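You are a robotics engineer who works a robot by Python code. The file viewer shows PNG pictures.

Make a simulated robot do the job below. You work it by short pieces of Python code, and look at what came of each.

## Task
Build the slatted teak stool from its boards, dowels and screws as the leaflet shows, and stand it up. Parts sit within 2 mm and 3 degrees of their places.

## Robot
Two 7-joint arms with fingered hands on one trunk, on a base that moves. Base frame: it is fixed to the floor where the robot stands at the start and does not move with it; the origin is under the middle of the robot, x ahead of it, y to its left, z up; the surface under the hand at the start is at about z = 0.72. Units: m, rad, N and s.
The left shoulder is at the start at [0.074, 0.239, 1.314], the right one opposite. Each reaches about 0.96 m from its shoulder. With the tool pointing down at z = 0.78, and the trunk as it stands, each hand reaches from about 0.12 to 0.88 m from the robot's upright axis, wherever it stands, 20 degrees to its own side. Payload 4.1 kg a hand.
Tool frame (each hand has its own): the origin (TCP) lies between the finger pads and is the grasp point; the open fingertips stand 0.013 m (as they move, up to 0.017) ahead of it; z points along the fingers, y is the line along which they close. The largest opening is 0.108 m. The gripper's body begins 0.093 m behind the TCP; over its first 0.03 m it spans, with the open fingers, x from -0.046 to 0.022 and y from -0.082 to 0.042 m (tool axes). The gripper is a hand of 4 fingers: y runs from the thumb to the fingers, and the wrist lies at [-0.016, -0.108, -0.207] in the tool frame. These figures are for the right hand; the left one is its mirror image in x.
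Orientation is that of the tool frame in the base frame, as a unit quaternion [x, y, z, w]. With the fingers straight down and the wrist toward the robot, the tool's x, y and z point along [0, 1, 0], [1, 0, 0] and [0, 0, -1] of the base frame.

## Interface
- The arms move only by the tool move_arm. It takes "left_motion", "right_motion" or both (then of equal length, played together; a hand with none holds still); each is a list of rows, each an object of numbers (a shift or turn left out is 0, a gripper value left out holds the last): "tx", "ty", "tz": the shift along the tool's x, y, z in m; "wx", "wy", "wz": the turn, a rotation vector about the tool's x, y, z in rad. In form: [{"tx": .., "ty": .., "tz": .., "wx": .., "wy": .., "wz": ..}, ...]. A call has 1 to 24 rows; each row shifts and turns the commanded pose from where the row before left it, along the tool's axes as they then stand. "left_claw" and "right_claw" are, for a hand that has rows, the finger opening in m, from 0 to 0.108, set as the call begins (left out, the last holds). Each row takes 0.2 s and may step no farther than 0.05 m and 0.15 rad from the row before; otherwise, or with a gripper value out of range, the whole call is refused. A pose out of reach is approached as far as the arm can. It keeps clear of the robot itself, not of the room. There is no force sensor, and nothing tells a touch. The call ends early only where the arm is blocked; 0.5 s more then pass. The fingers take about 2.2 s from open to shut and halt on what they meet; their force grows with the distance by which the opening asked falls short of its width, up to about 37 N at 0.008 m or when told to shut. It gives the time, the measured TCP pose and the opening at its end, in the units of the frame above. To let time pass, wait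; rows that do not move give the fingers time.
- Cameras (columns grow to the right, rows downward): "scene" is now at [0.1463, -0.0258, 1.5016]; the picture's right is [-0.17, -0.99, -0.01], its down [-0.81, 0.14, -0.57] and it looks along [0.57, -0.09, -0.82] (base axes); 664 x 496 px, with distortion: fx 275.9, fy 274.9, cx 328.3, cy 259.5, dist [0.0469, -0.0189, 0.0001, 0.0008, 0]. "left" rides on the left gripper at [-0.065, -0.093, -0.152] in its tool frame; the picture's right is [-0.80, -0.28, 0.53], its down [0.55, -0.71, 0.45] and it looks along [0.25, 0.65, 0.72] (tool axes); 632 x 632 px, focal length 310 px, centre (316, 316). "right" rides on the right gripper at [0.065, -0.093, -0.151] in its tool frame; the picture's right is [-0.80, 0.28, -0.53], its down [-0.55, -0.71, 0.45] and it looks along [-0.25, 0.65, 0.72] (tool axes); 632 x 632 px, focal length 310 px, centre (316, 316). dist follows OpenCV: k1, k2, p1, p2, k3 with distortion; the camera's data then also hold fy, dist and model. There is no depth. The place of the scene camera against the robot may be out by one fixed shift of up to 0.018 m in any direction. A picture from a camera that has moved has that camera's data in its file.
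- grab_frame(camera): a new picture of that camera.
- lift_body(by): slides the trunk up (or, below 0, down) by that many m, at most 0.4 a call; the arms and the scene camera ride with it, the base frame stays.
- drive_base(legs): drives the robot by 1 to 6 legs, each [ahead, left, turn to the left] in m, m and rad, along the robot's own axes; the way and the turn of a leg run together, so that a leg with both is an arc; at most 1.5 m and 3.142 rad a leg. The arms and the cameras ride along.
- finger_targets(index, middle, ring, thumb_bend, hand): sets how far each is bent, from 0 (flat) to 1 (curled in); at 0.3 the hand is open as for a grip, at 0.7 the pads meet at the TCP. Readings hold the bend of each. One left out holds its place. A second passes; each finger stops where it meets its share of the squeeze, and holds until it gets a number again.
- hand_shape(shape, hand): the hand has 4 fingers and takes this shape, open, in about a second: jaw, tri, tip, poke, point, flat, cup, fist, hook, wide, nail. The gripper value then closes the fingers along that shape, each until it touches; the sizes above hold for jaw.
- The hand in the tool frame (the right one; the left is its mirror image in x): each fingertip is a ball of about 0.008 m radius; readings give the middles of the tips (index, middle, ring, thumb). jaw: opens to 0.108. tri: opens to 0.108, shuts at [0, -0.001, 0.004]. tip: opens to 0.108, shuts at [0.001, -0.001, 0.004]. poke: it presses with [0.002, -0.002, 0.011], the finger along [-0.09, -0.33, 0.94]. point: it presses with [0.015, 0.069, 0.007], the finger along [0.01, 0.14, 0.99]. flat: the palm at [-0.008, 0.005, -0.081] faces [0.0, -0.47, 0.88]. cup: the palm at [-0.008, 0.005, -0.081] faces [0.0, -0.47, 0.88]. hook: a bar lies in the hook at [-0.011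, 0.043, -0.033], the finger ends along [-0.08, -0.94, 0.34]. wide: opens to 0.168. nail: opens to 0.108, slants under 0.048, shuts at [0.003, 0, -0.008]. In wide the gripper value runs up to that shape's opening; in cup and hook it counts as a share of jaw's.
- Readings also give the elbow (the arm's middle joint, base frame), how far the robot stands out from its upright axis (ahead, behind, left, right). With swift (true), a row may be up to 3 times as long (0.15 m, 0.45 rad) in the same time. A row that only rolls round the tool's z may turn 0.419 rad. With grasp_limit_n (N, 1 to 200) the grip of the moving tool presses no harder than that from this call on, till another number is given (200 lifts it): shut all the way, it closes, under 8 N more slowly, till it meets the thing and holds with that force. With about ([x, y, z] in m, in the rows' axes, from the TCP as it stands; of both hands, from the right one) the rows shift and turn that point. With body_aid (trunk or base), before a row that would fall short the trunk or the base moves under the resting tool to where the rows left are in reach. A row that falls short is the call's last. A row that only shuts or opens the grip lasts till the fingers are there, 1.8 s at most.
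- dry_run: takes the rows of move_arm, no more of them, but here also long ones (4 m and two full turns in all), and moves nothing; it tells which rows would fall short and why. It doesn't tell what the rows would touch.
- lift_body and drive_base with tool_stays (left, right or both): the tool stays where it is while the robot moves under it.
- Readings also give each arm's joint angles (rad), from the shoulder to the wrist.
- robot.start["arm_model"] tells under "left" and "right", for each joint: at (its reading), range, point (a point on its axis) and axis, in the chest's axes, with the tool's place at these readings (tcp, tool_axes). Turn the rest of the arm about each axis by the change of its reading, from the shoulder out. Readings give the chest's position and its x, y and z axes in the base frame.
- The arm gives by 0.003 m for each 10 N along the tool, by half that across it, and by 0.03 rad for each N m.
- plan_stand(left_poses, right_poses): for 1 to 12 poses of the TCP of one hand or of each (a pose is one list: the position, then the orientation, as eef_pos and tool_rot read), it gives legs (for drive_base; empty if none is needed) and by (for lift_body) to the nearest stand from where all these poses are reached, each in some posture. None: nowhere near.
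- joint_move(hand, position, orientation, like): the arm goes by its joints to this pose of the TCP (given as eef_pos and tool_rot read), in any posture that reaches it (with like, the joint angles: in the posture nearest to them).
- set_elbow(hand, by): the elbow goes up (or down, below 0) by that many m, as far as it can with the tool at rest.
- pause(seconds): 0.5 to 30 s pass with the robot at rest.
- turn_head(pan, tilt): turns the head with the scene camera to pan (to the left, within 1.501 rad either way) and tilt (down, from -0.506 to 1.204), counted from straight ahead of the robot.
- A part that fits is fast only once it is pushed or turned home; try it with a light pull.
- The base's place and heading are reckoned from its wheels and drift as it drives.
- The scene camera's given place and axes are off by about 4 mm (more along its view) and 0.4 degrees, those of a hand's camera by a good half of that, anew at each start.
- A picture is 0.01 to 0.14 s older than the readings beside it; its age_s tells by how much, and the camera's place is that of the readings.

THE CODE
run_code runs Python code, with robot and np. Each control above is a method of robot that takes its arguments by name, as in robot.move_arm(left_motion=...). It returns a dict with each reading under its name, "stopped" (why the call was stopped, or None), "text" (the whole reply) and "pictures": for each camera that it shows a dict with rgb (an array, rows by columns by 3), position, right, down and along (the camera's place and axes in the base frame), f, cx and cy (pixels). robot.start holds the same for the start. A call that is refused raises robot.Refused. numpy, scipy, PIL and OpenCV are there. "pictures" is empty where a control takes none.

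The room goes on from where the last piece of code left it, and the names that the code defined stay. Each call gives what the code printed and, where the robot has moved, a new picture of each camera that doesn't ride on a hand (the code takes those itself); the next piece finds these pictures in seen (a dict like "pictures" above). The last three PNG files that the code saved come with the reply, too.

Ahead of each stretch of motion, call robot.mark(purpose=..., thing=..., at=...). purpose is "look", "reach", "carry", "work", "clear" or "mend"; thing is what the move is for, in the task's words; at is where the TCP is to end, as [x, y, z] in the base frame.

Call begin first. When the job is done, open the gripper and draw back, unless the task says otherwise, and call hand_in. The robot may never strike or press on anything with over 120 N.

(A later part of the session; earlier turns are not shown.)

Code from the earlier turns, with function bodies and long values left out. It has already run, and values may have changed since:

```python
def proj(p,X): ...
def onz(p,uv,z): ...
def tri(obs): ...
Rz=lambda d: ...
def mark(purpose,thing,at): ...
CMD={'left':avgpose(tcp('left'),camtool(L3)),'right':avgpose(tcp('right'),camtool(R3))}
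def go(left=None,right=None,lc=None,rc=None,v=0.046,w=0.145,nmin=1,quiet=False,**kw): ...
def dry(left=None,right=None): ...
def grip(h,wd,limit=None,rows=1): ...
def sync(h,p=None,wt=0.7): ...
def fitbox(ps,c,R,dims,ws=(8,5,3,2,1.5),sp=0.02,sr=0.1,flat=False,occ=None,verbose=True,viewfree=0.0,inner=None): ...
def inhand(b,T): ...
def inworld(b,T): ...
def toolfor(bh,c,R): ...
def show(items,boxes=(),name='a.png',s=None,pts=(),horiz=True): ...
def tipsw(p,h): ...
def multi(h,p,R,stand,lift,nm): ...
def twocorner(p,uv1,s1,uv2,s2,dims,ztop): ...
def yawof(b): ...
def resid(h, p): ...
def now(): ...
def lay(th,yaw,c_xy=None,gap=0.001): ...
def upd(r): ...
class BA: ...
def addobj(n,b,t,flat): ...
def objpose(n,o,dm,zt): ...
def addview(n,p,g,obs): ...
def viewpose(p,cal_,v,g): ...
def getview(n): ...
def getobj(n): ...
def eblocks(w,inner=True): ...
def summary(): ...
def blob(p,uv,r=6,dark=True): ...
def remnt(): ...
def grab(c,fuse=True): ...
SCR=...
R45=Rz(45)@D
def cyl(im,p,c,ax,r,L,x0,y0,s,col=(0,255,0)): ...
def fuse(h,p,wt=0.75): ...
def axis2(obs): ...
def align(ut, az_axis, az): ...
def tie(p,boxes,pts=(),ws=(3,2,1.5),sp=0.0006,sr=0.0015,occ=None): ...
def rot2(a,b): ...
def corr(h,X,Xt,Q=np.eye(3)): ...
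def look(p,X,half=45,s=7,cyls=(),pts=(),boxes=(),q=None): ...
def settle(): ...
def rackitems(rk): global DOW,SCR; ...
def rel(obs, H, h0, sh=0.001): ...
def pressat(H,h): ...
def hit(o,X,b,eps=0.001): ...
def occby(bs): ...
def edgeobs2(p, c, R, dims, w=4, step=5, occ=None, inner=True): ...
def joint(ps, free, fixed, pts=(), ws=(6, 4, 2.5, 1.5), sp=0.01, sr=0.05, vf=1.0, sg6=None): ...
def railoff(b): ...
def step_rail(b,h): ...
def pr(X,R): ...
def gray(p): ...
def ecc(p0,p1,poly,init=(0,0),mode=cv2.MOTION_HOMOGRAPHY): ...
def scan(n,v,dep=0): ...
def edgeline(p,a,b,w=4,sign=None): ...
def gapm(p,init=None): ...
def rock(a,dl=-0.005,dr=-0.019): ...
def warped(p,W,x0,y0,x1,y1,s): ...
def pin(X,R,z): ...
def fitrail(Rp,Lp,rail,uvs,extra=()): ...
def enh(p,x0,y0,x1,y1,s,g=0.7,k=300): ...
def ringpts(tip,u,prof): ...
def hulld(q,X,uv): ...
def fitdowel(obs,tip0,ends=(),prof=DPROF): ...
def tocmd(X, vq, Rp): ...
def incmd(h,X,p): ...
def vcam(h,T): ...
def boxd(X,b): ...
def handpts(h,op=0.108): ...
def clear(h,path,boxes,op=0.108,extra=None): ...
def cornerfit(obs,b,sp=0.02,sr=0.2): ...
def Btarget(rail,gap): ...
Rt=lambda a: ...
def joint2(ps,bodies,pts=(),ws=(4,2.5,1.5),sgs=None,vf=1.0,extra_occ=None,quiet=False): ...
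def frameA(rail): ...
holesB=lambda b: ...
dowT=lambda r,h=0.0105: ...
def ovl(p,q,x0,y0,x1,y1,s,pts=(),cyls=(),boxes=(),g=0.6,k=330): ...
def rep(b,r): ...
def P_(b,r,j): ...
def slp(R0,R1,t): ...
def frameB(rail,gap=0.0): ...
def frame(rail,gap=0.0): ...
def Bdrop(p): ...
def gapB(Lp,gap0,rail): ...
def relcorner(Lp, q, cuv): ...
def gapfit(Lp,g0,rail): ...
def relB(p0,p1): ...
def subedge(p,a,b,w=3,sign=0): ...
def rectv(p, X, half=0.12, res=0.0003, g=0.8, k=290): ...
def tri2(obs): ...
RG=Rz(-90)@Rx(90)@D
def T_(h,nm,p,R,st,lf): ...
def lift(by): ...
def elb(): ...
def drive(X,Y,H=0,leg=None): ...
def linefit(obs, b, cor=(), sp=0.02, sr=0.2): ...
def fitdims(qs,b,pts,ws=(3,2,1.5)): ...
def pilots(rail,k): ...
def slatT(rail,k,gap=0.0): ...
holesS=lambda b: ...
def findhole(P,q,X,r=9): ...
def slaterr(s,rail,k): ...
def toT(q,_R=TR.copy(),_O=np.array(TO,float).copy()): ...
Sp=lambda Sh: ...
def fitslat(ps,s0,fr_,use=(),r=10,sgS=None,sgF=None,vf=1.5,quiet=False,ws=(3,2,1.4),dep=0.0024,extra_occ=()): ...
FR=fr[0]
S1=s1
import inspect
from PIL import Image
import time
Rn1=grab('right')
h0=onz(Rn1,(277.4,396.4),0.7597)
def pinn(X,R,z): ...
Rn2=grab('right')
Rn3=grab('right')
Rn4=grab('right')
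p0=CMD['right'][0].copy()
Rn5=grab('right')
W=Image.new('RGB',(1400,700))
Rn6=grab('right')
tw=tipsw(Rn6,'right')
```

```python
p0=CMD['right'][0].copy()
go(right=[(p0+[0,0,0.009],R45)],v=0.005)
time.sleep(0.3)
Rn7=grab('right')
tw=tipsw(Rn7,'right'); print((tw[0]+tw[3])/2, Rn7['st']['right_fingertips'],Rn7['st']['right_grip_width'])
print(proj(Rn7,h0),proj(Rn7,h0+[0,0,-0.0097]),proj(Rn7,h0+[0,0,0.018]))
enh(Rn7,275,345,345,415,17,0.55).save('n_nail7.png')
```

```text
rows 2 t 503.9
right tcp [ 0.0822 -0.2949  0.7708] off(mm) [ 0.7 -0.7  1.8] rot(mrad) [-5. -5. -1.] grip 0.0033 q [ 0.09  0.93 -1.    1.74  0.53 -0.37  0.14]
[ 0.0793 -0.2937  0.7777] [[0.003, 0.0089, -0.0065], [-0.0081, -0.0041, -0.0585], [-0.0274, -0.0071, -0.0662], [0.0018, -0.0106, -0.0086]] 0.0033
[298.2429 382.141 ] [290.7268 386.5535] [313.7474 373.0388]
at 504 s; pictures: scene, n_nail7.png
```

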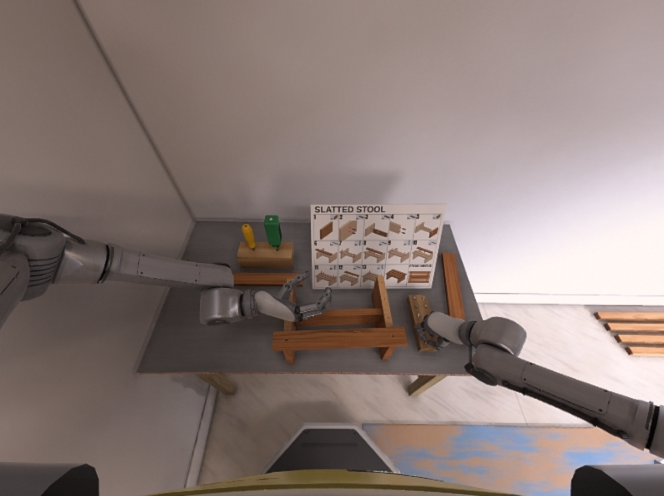

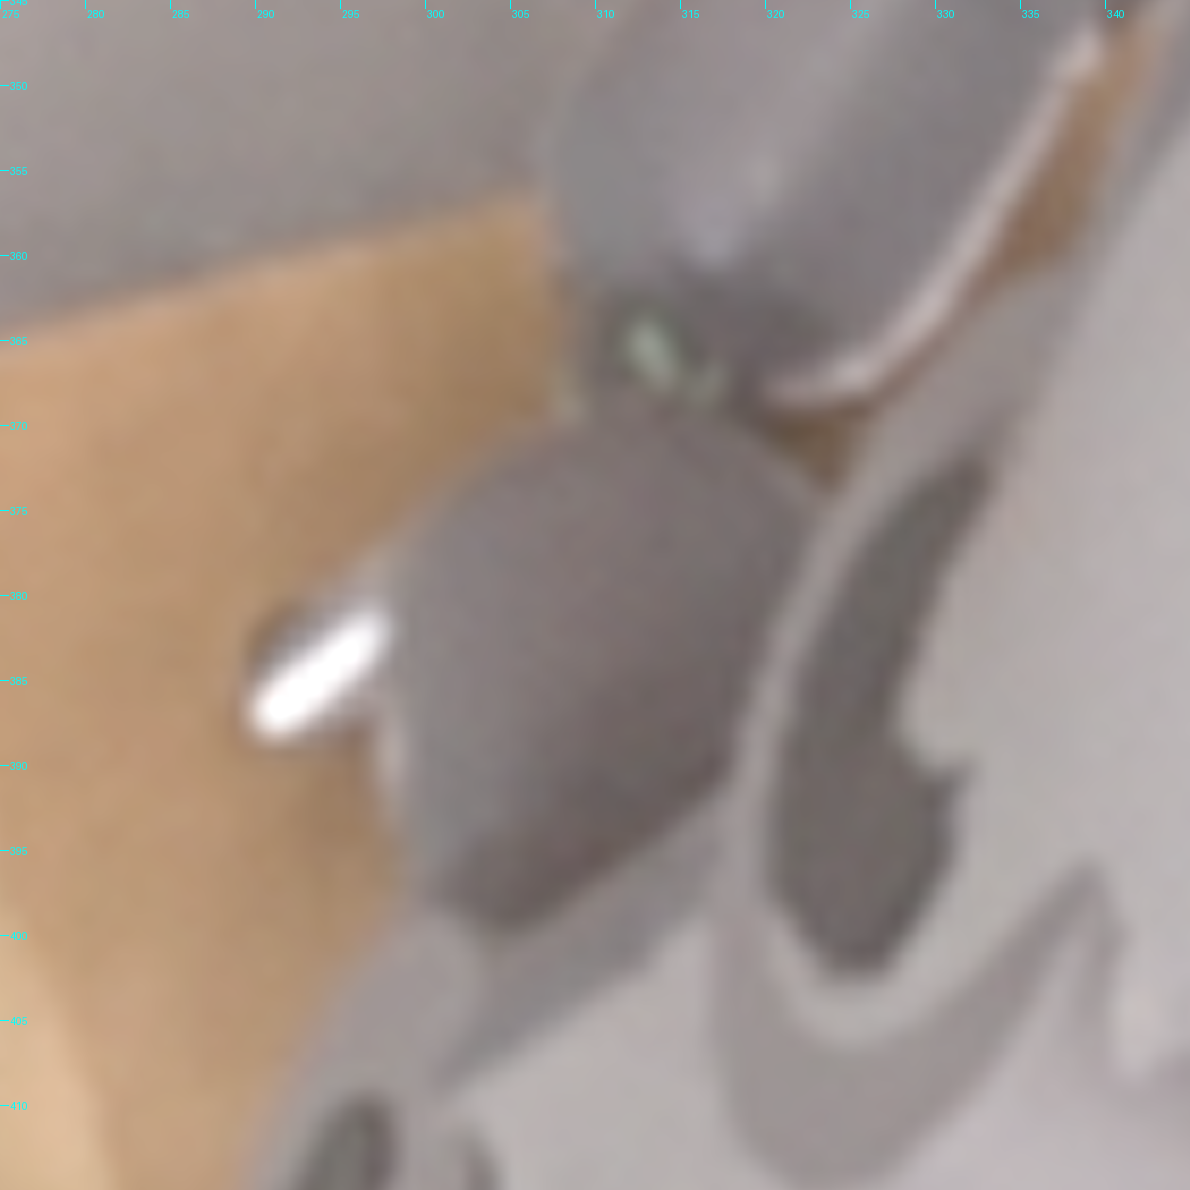

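```python
mark('carry','screw',(0.057,-0.173,0.89))
p0=CMD['right'][0].copy()
go(right=[(p0+[0,0,0.024],R45)],v=0.006)
time.sleep(0.3)
Rn8=grab('right')
tw=tipsw(Rn8,'right'); print((tw[0]+tw[3])/2, Rn8['st']['right_fingertips'],Rn8['st']['right_grip_width'])
m=(tw[0]+tw[3])/2
for dz in [0,-0.01,-0.02,-0.03,-0.04]: print(dz,proj(Rn8,m+[0,0,dz]))
enh(Rn8,265,345,345,425,15,0.55).save('n_nail8.png')
```

```text
rows 6 t 506.4
right tcp [ 0.0821 -0.2935  0.7933] off(mm) [0.6 0.7 0.3] rot(mrad) [-5. -5. -1.] grip 0.0033 q [ 0.08  0.96 -0.98  1.81  0.52 -0.41  0.17]
[ 0.0798 -0.2921  0.8002] [[0.003, 0.0089, -0.0065], [-0.0081, -0.0041, -0.0585], [-0.0274, -0.0071, -0.0662], [0.0018, -0.0106, -0.0086]] 0.0033
0 [314.29   374.4219]
-0.01 [305.3717 379.5982]
-0.02 [297.1191 384.3881]
-0.03 [289.4605 388.8333]
-0.04 [282.3339 392.9696]
at 506 s; pictures: scene, n_nail8.png
```

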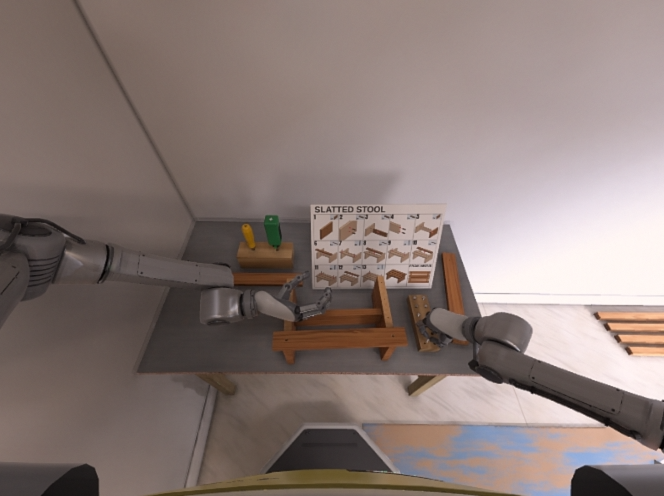

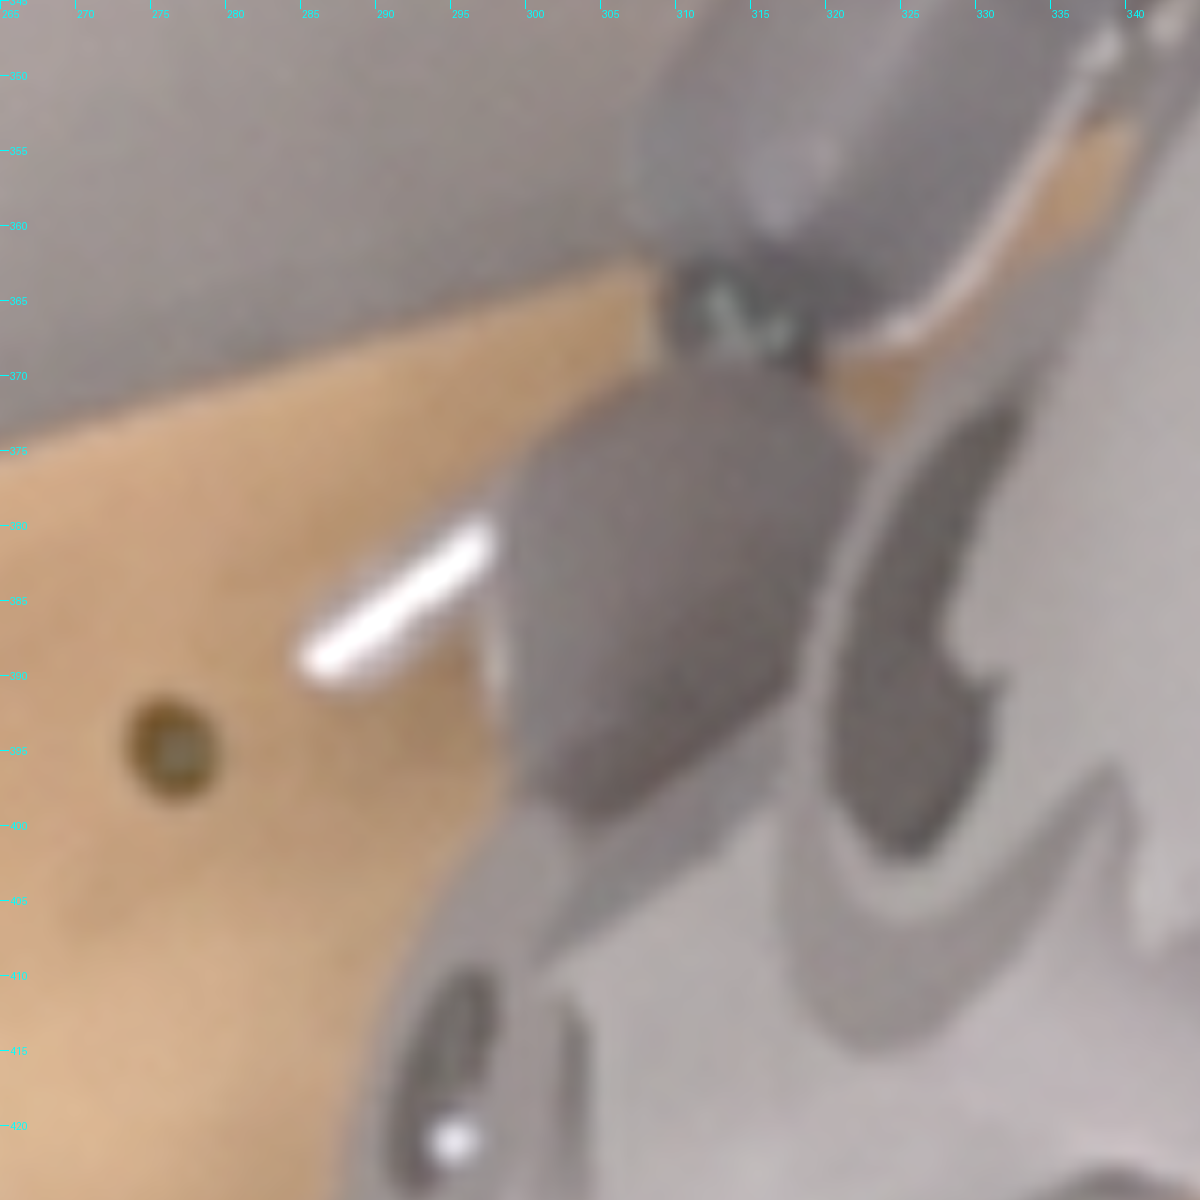

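```python
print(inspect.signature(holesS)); hs_=holesS(S1); print(hs_); print(pilots(FR,0))
Hr=np.array(hs_[1]) if hs_[1][1]<hs_[0][1] else np.array(hs_[0])
PINN=np.array([0.0024,-0.0008,0])
go(right=[(np.array([0.081,-0.288,0.86]),R45),(np.array([0.075,-0.255,0.912]),R45),(pinn(Hr+[0,-0.01,0],R45,0.912),R45),(pinn(Hr,R45,0.900),R45)],v=0.03)
time.sleep(0.4)
Rs1=grab('right'); Ls1=grab('left')
tw=tipsw(Rs1,'right'); m=(tw[0]+tw[3])/2; print(m, Rs1['st']['right_fingertips'],Rs1['st']['right_grip_width'])
print(proj(Rs1,Hr),proj(Ls1,Hr),proj(Ls1,m),proj(Ls1,m+[0,0,-0.033]))
enh(Rs1,260,345,340,425,15,0.55).save('n_s1r.png')
enh(Ls1,325,185,405,265,15,0.55).save('n_s1l.png')
```

```text
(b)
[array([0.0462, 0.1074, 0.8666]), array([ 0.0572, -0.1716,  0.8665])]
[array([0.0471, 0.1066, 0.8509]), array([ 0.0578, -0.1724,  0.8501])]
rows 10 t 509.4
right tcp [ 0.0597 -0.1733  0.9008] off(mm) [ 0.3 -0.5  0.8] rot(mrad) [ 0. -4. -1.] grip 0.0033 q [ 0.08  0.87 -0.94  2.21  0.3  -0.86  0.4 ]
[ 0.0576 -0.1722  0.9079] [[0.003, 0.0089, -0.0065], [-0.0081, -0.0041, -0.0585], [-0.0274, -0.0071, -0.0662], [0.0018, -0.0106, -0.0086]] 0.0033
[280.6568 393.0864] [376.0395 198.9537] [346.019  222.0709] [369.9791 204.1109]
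at 509 s; pictures: scene, n_s1r.png, n_s1l.png
```

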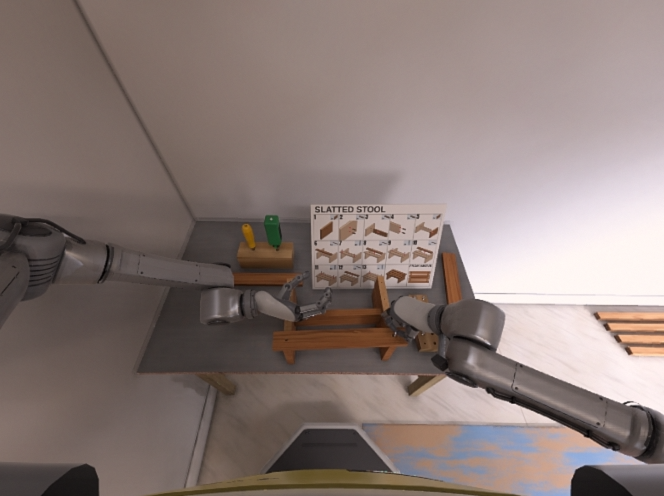

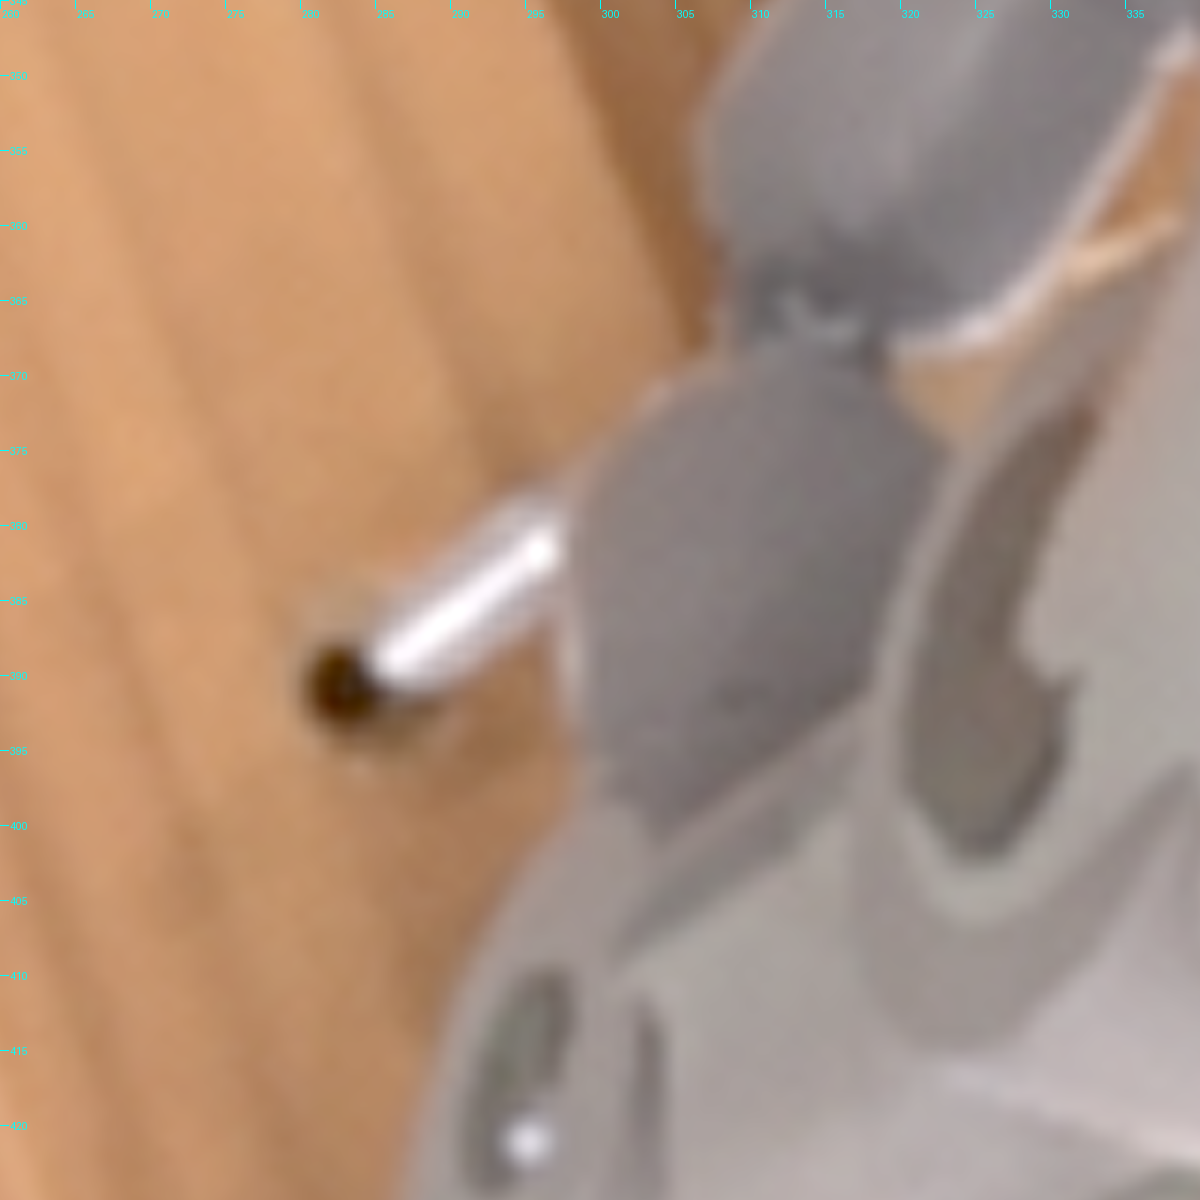

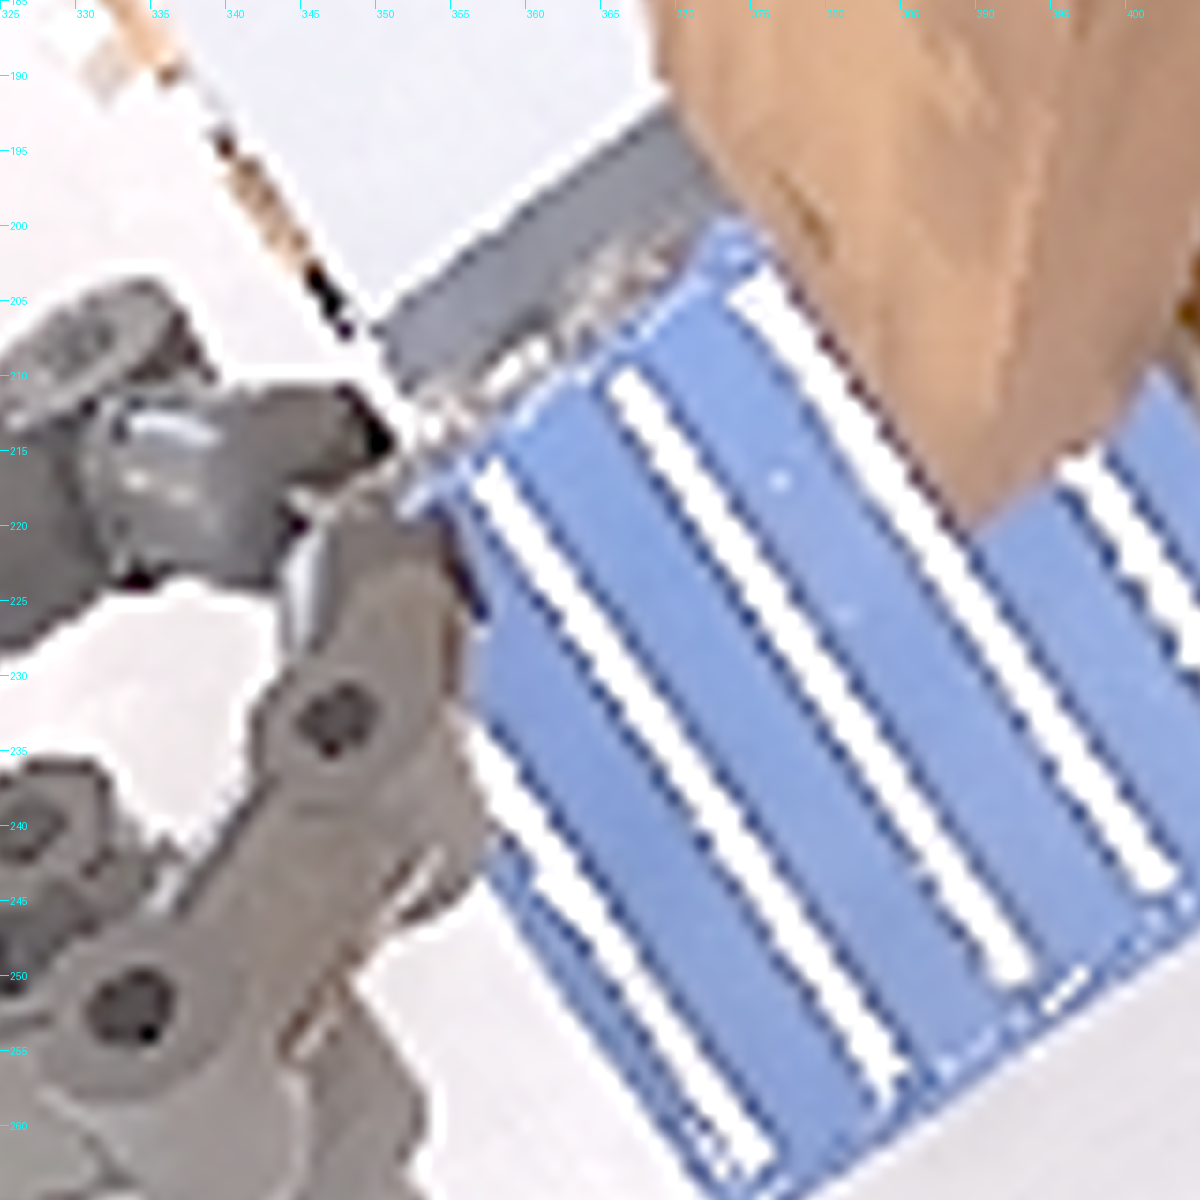

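```python
tp,r1=tri([(Rs1,(287.6,388.3)),(Ls1,(369.5,202.0))]); hl,r2=tri([(Rs1,(284.7,390.3)),(Ls1,(378.5,199.3))])
hd,r3=tri([(Rs1,(314.7,368.5)),(Ls1,(344.5,220.3))])
print(tp,r1,hl,r2,hd,r3,hl-tp, hd-tp,np.linalg.norm(hd-tp))
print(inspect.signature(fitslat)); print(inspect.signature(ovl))
fr_=frame(FR)
im=ovl(Rs1,Rs1,120,230,440,550,4,boxes=[S1]+list(fr_)); 
print(type(im))
im.save('n_s1o.png')
im=ovl(Ls1,Ls1,330,20,632,322,4,boxes=[S1]+list(fr_)); im.save('n_s1o2.png')
```

```text
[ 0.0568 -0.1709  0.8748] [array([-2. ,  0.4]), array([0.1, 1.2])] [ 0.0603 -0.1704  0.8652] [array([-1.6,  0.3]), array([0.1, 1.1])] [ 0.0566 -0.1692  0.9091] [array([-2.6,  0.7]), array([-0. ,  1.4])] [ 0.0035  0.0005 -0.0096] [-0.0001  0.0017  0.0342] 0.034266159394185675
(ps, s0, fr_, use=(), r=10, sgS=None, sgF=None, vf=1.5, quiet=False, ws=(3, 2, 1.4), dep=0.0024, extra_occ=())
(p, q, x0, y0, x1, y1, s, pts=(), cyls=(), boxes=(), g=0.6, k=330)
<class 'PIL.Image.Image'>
at 509 s; pictures: n_s1o.png, n_s1o2.png
```

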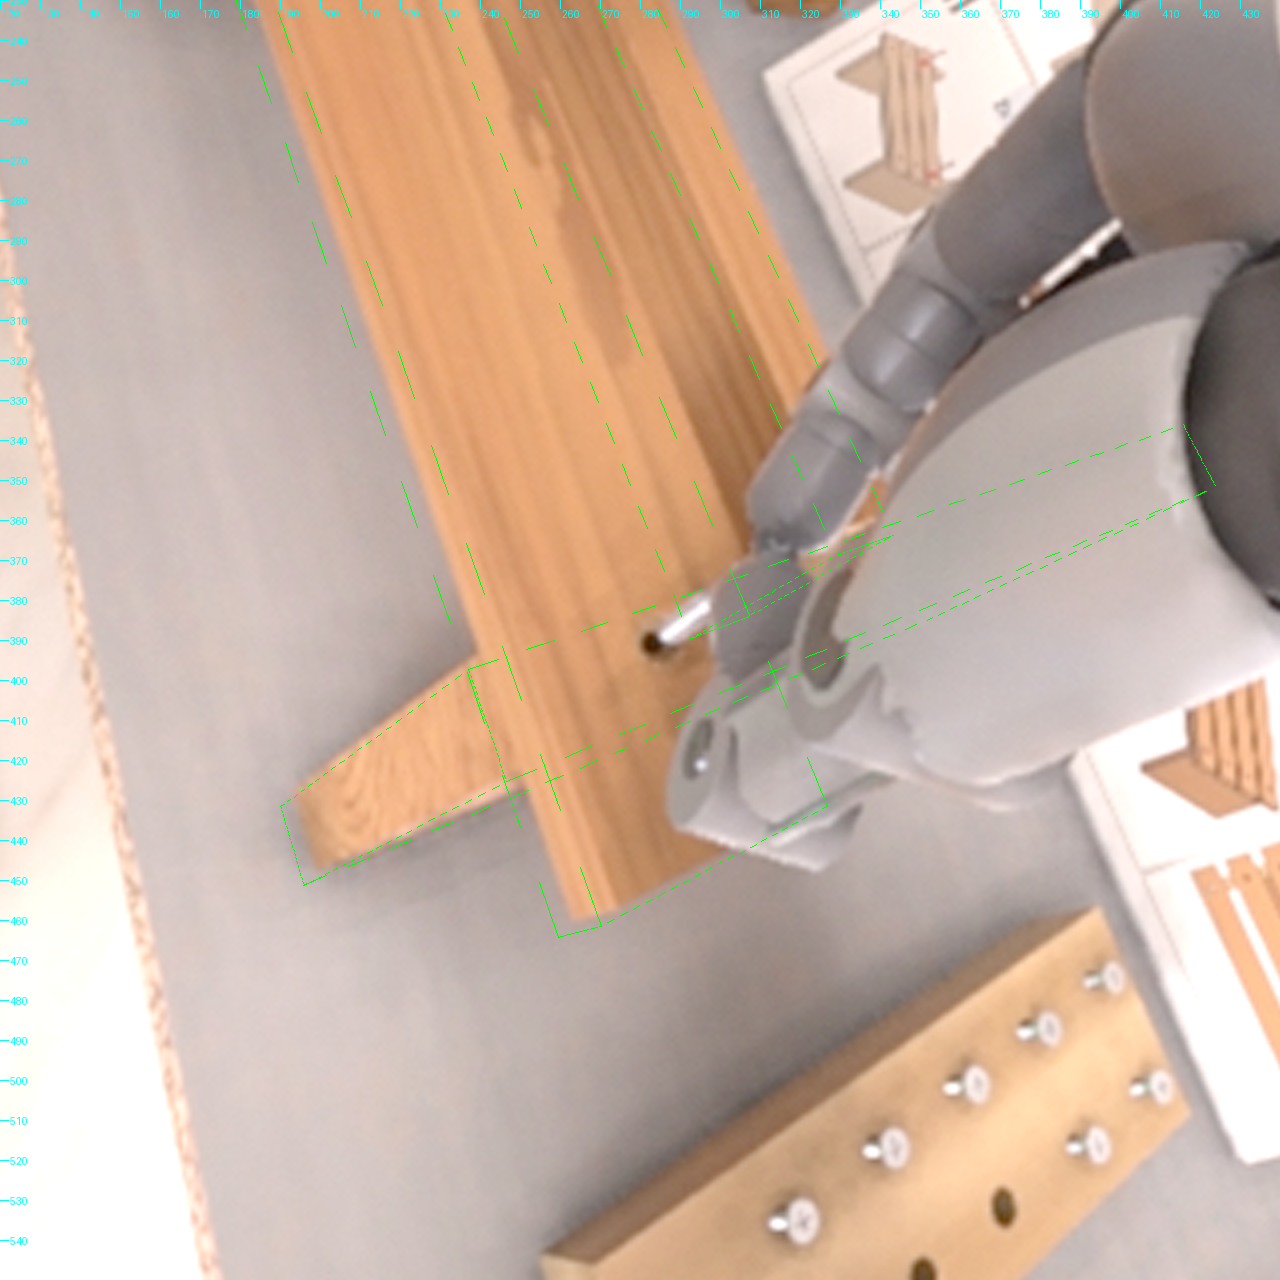

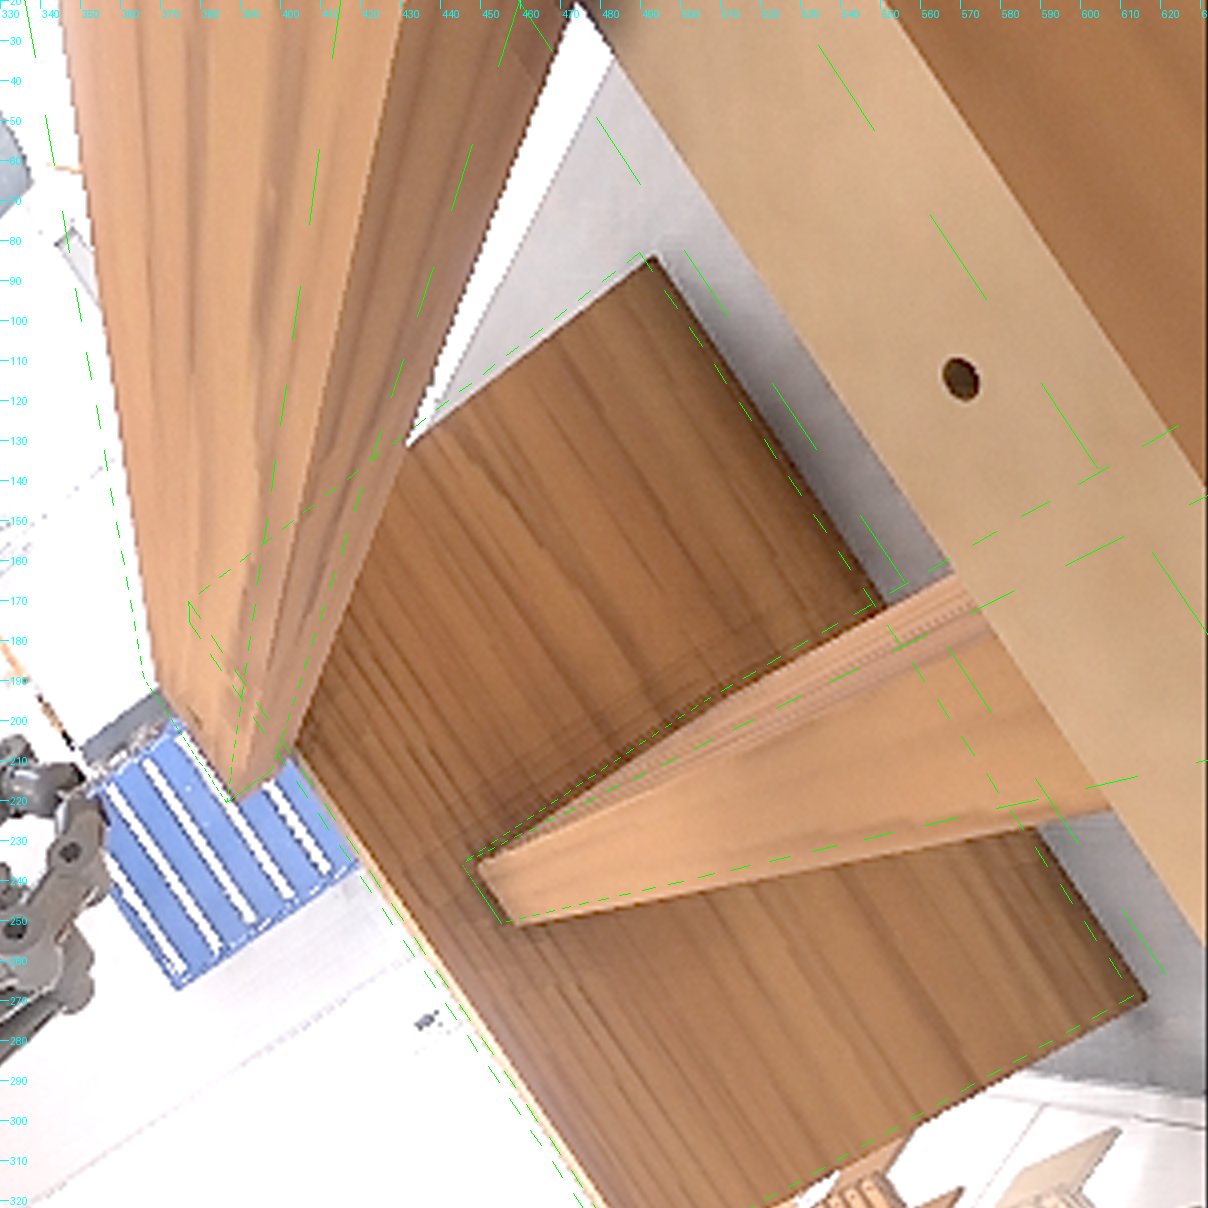

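```python
p0=CMD['right'][0].copy()
go(right=[(p0+[0.0035,0.0005,-0.003],R45),(p0+[0.0035,0.0005,-0.007],R45)],v=0.01)
time.sleep(0.4)
Rs2=grab('right'); Ls2=grab('left')
print(Rs2['st']['right_grip_width'])
W=Image.new('RGB',(1400,700))
W.paste(enh(Rs2,270,360,320,410,14,0.55),(0,0)); W.paste(enh(Ls2,342,180,392,230,14,0.8),(700,0)); W.save('n_s2.png')
```

```text
rows 1 t 510.2
right tcp [ 0.0621 -0.1737  0.8925] off(mm) [-0.8 -1.5 -0.5] rot(mrad) [ 0. -2. -1.] grip 0.0032 q [ 0.08  0.86 -0.95  2.18  0.3  -0.84  0.39]
0.0032
at 510 s; pictures: scene, n_s2.png
```

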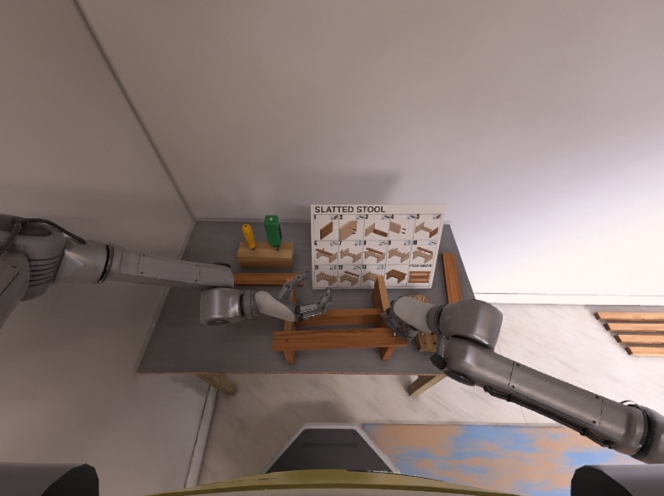

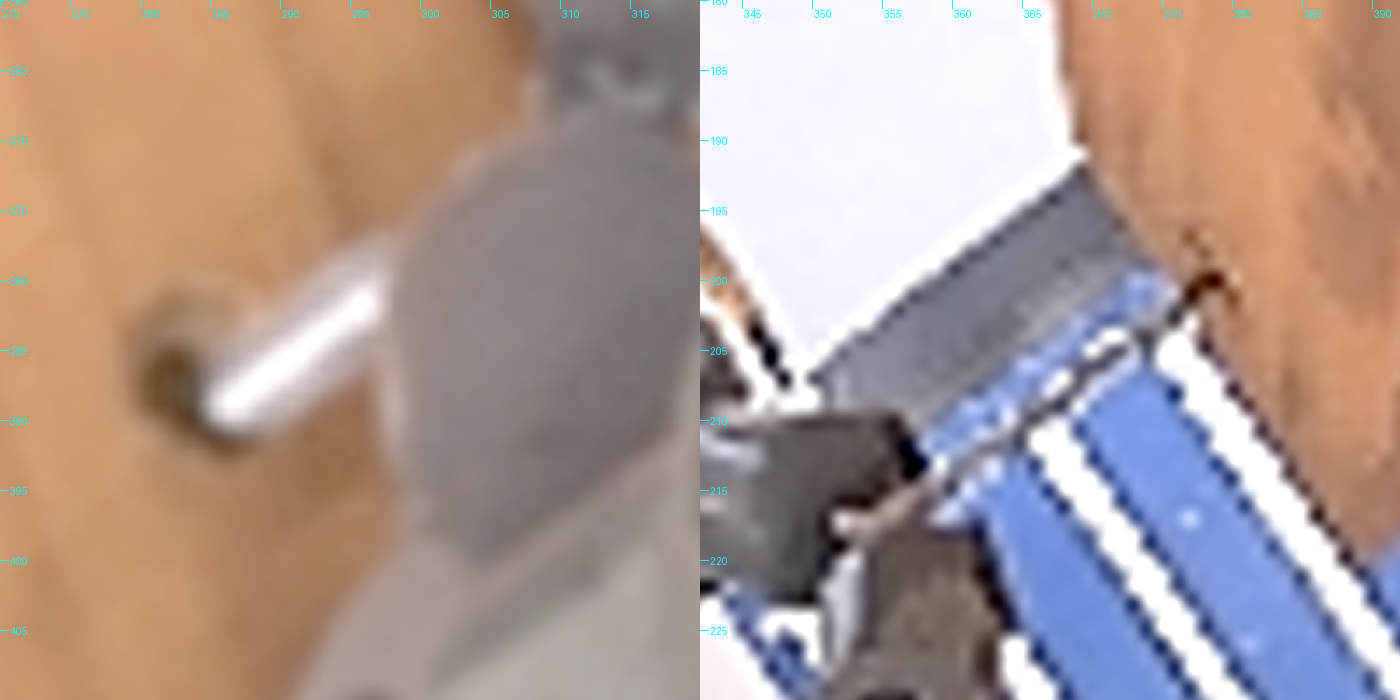

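```python
p0=CMD['right'][0].copy()
go(right=[(p0+[-0.0004,0.0016,-0.001],R45)],v=0.01,quiet=True)
go(right=[(p0+[-0.0004,0.0016,-0.007],R45)],v=0.003)
time.sleep(0.4)
Rs3=grab('right'); Ls3=grab('left')
print(Rs3['st']['right_grip_width'],Rs3['st']['right_fingertips'])
W=Image.new('RGB',(1400,700))
W.paste(enh(Rs3,275,355,325,405,14,0.55),(0,0)); W.paste(enh(Ls3,342,180,392,230,14,0.8),(700,0)); W.save('n_s3.png')
```

```text
rows 3 t 511.7
right tcp [ 0.063  -0.1707  0.8862] off(mm) [ 0.4 -0.   0.2] rot(mrad) [ 0. -4. -1.] grip 0.0032 q [ 0.08  0.85 -0.96  2.16  0.29 -0.83  0.39]
0.0032 [[0.003, 0.0089, -0.0065], [-0.0081, -0.0041, -0.0585], [-0.0274, -0.0071, -0.0662], [0.0018, -0.0106, -0.0086]]
at 512 s; pictures: scene, n_s3.png
```

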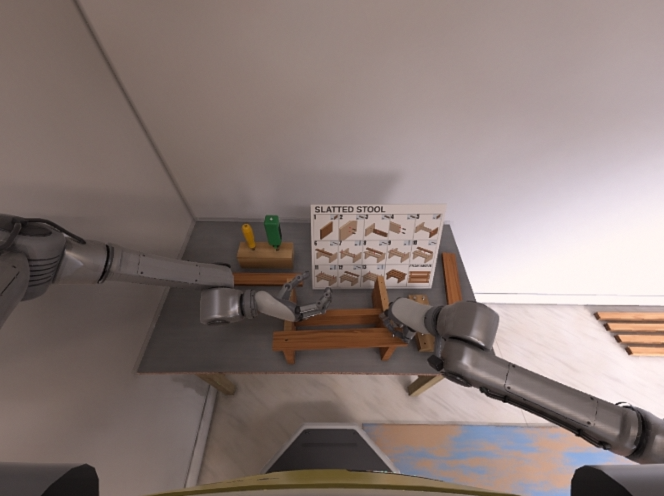

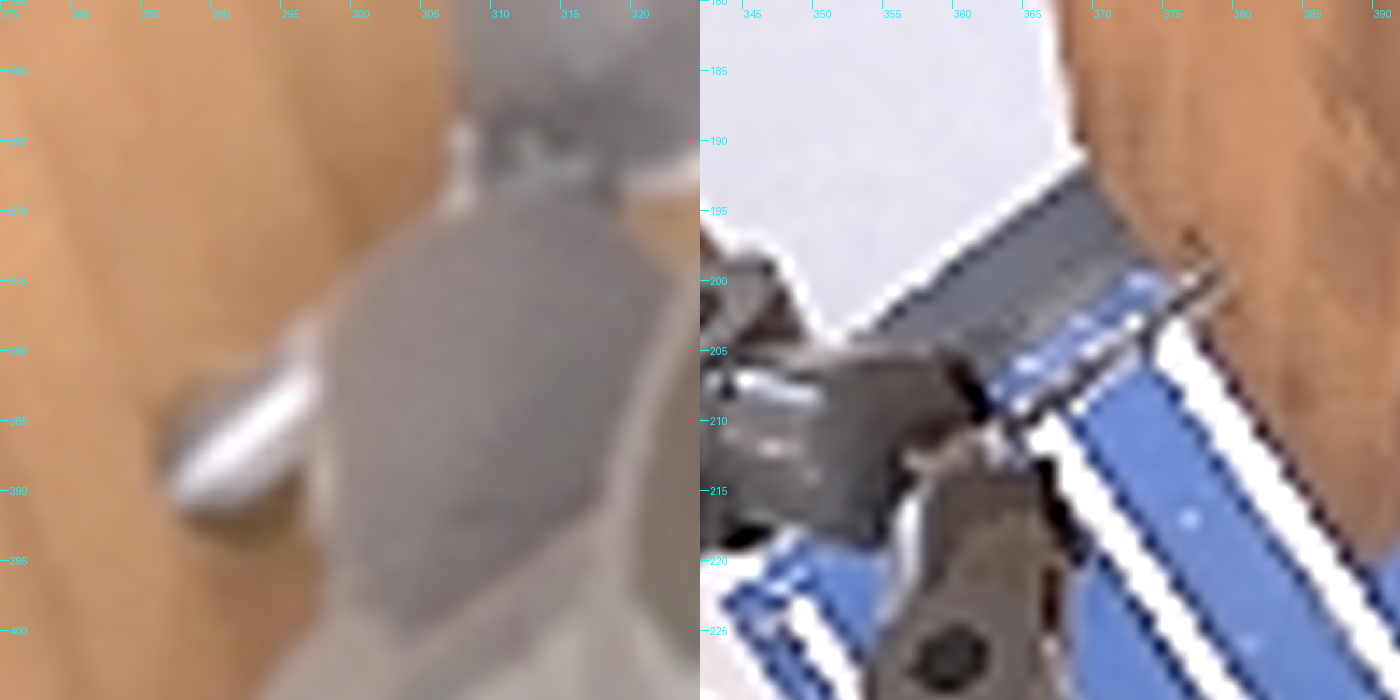

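```python
p0=CMD['right'][0].copy()
go(right=[(p0+[0.0,-0.001,-0.008],R45)],v=0.004)
time.sleep(0.2)
Rs4=grab('right'); Ls4=grab('left')
mark('clear','screw',p0+[0,0,0.03])
grip('right',0.02)
p0=CMD['right'][0].copy()
go(right=[(p0+[0.0,0,0.035],R45)],v=0.02)
time.sleep(0.3)
Rs5=grab('right'); Ls5=grab('left')
W=Image.new('RGB',(1400,1400))
W.paste(enh(Rs4,275,355,325,405,14,0.55),(0,0)); W.paste(enh(Ls4,342,180,392,230,14,0.8),(700,0))
W.paste(enh(Rs5,255,365,305,415,14,0.55),(0,700)); W.paste(enh(Ls5,342,180,392,230,14,0.8),(700,700)); W.save('n_s5.png')
```

```text
rows 3 t 512.6
right tcp [ 0.0621 -0.1728  0.8773] off(mm) [-0.4 -1.1 -0.7] rot(mrad) [ 0. -4. -1.] grip 0.0033 q [ 0.07  0.84 -0.96  2.14  0.29 -0.82  0.38]
right grip 0.0187 bend [0.7, 0.93, 0.95, 0.28] tips [[0.0021, 0.0177, -0.0066], [-0.009, -0.0033, -0.0521], [-0.0275, -0.008, -0.0598], [0.0, -0.018, -0.0083]]
rows 2 t 514.9
right tcp [ 0.0631 -0.1716  0.9135] off(mm) [0.6 0.1 0.5] rot(mrad) [ 0. -4. -1.] grip 0.0188 q [ 0.09  0.88 -0.94  2.24  0.32 -0.89  0.41]
at 515 s; pictures: scene, n_s5.png
```

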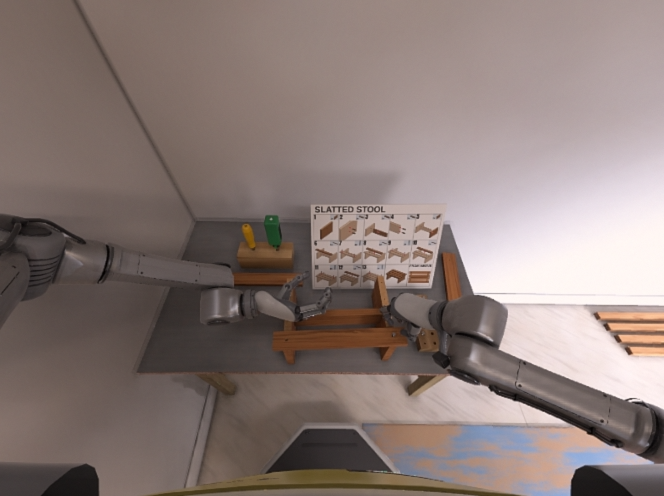

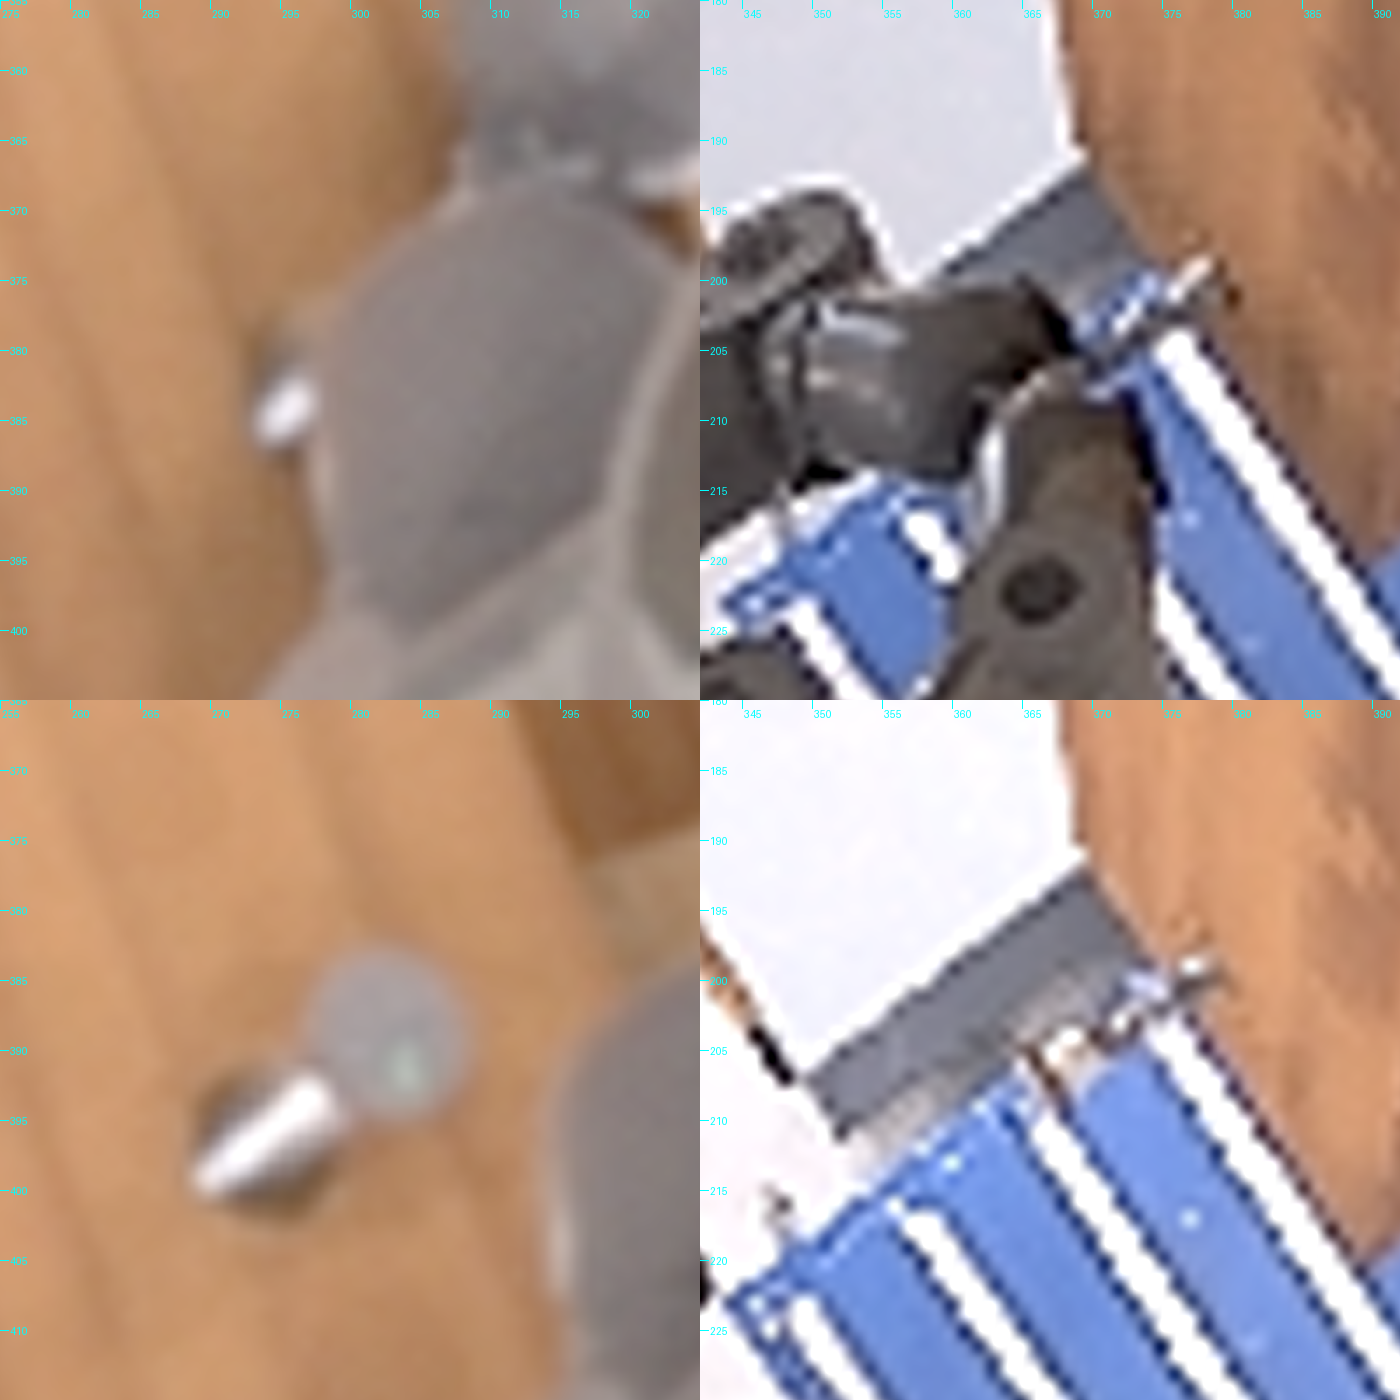

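```python
def headfit(p,X,z=0.7597,r=0.004,sr=7):
    import cv2
    im=p['rgb'].astype(np.float32); w=cv2.GaussianBlur((im[...,0]-im[...,2])/(im[...,0]+im[...,2]+1),(0,0),0.5)
    from scipy.ndimage import map_coordinates as mc
    a=np.linspace(0,2*np.pi,48,endpoint=False); X=np.array([X[0],X[1],z])
    c=proj(p,X); ring=np.array([proj(p,X+r*np.array([np.cos(t),np.sin(t),0])) for t in a])-c
    n=ring/np.linalg.norm(ring,axis=1)[:,None]
    best=[]
    for dx in np.arange(-sr,sr+.01,0.25):
        for dy in np.arange(-sr,sr+.01,0.25):
            q=c+[dx,dy]+ring
            o=q+1.2*n; i=q-1.2*n
            s=np.clip(mc(w,[o[:,1],o[:,0]],order=1)-mc(w,[i[:,1],i[:,0]],order=1),0,0.25).mean()
            best.append((s,dx,dy))
    s,dx,dy=max(best); uv=c+[dx,dy]
    return onz(p,uv,z),uv,s
for p in [Rn1,Rn2,Rn3]: print(headfit(p,h0))
for i in range(1,8):
    print(i,SCR[i],headfit(Rs5,SCR[i]))
DRV=np.array([0.407,0.179,0.89])
pathL=[(np.array([0.21,0.12,0.96]),Rz(-25)@RG),(np.array([0.30,0.179,0.90]),RG)]
print(dry(left=pathL))
print(elb())
```

```text
(array([ 0.0795, -0.2929,  0.7597]), array([277.65, 396.4 ]), np.float32(0.18984771))
(array([ 0.0804, -0.2926,  0.7597]), array([312.7831, 375.8781]), np.float32(0.10763067))
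(array([ 0.0797, -0.2924,  0.7597]), array([315.2617, 374.4828]), np.float32(0.14193378))
1 [ 0.1096 -0.293   0.7597] (array([ 0.1109, -0.2909,  0.7597]), array([311.2118, 536.5297]), np.float32(0.17697388))
2 [ 0.1397 -0.2924  0.7597] (array([ 0.1412, -0.2901,  0.7597]), array([334.2393, 518.6998]), np.float32(0.17562808))
3 [ 0.1698 -0.2918  0.7597] (array([ 0.1718, -0.2897,  0.7597]), array([354.8081, 503.2173]), np.float32(0.18287392))
4 [ 0.1999 -0.2911  0.7597] (array([ 0.2022, -0.2889,  0.7597]), array([372.8695, 489.2325]), np.float32(0.17709517))
5 [ 0.23   -0.2905  0.7597] (array([ 0.2322, -0.288 ,  0.7597]), array([388.78  , 476.7196]), np.float32(0.16115656))
6 [ 0.1998 -0.3223  0.7597] (array([ 0.2026, -0.3195,  0.7597]), array([384.6394, 517.9905]), np.float32(0.17931087))
7 [ 0.2299 -0.3216  0.7597] (array([ 0.2326, -0.3188,  0.7597]), array([400.3138, 503.8143]), np.float32(0.15801512))
7 every row is in reach
left fingertips at the last pose, as now bent (base frame): [[1.017, -0.022, 0.892], [1.016, -0.022, 0.911], [1.014, -0.018, 0.928], [1.082, 0.02, 0.904]]
None
elbows [0.028 0.425 1.258] [-0.228 -0.537  1.144]
None
at 515 s; pictures: scene
```

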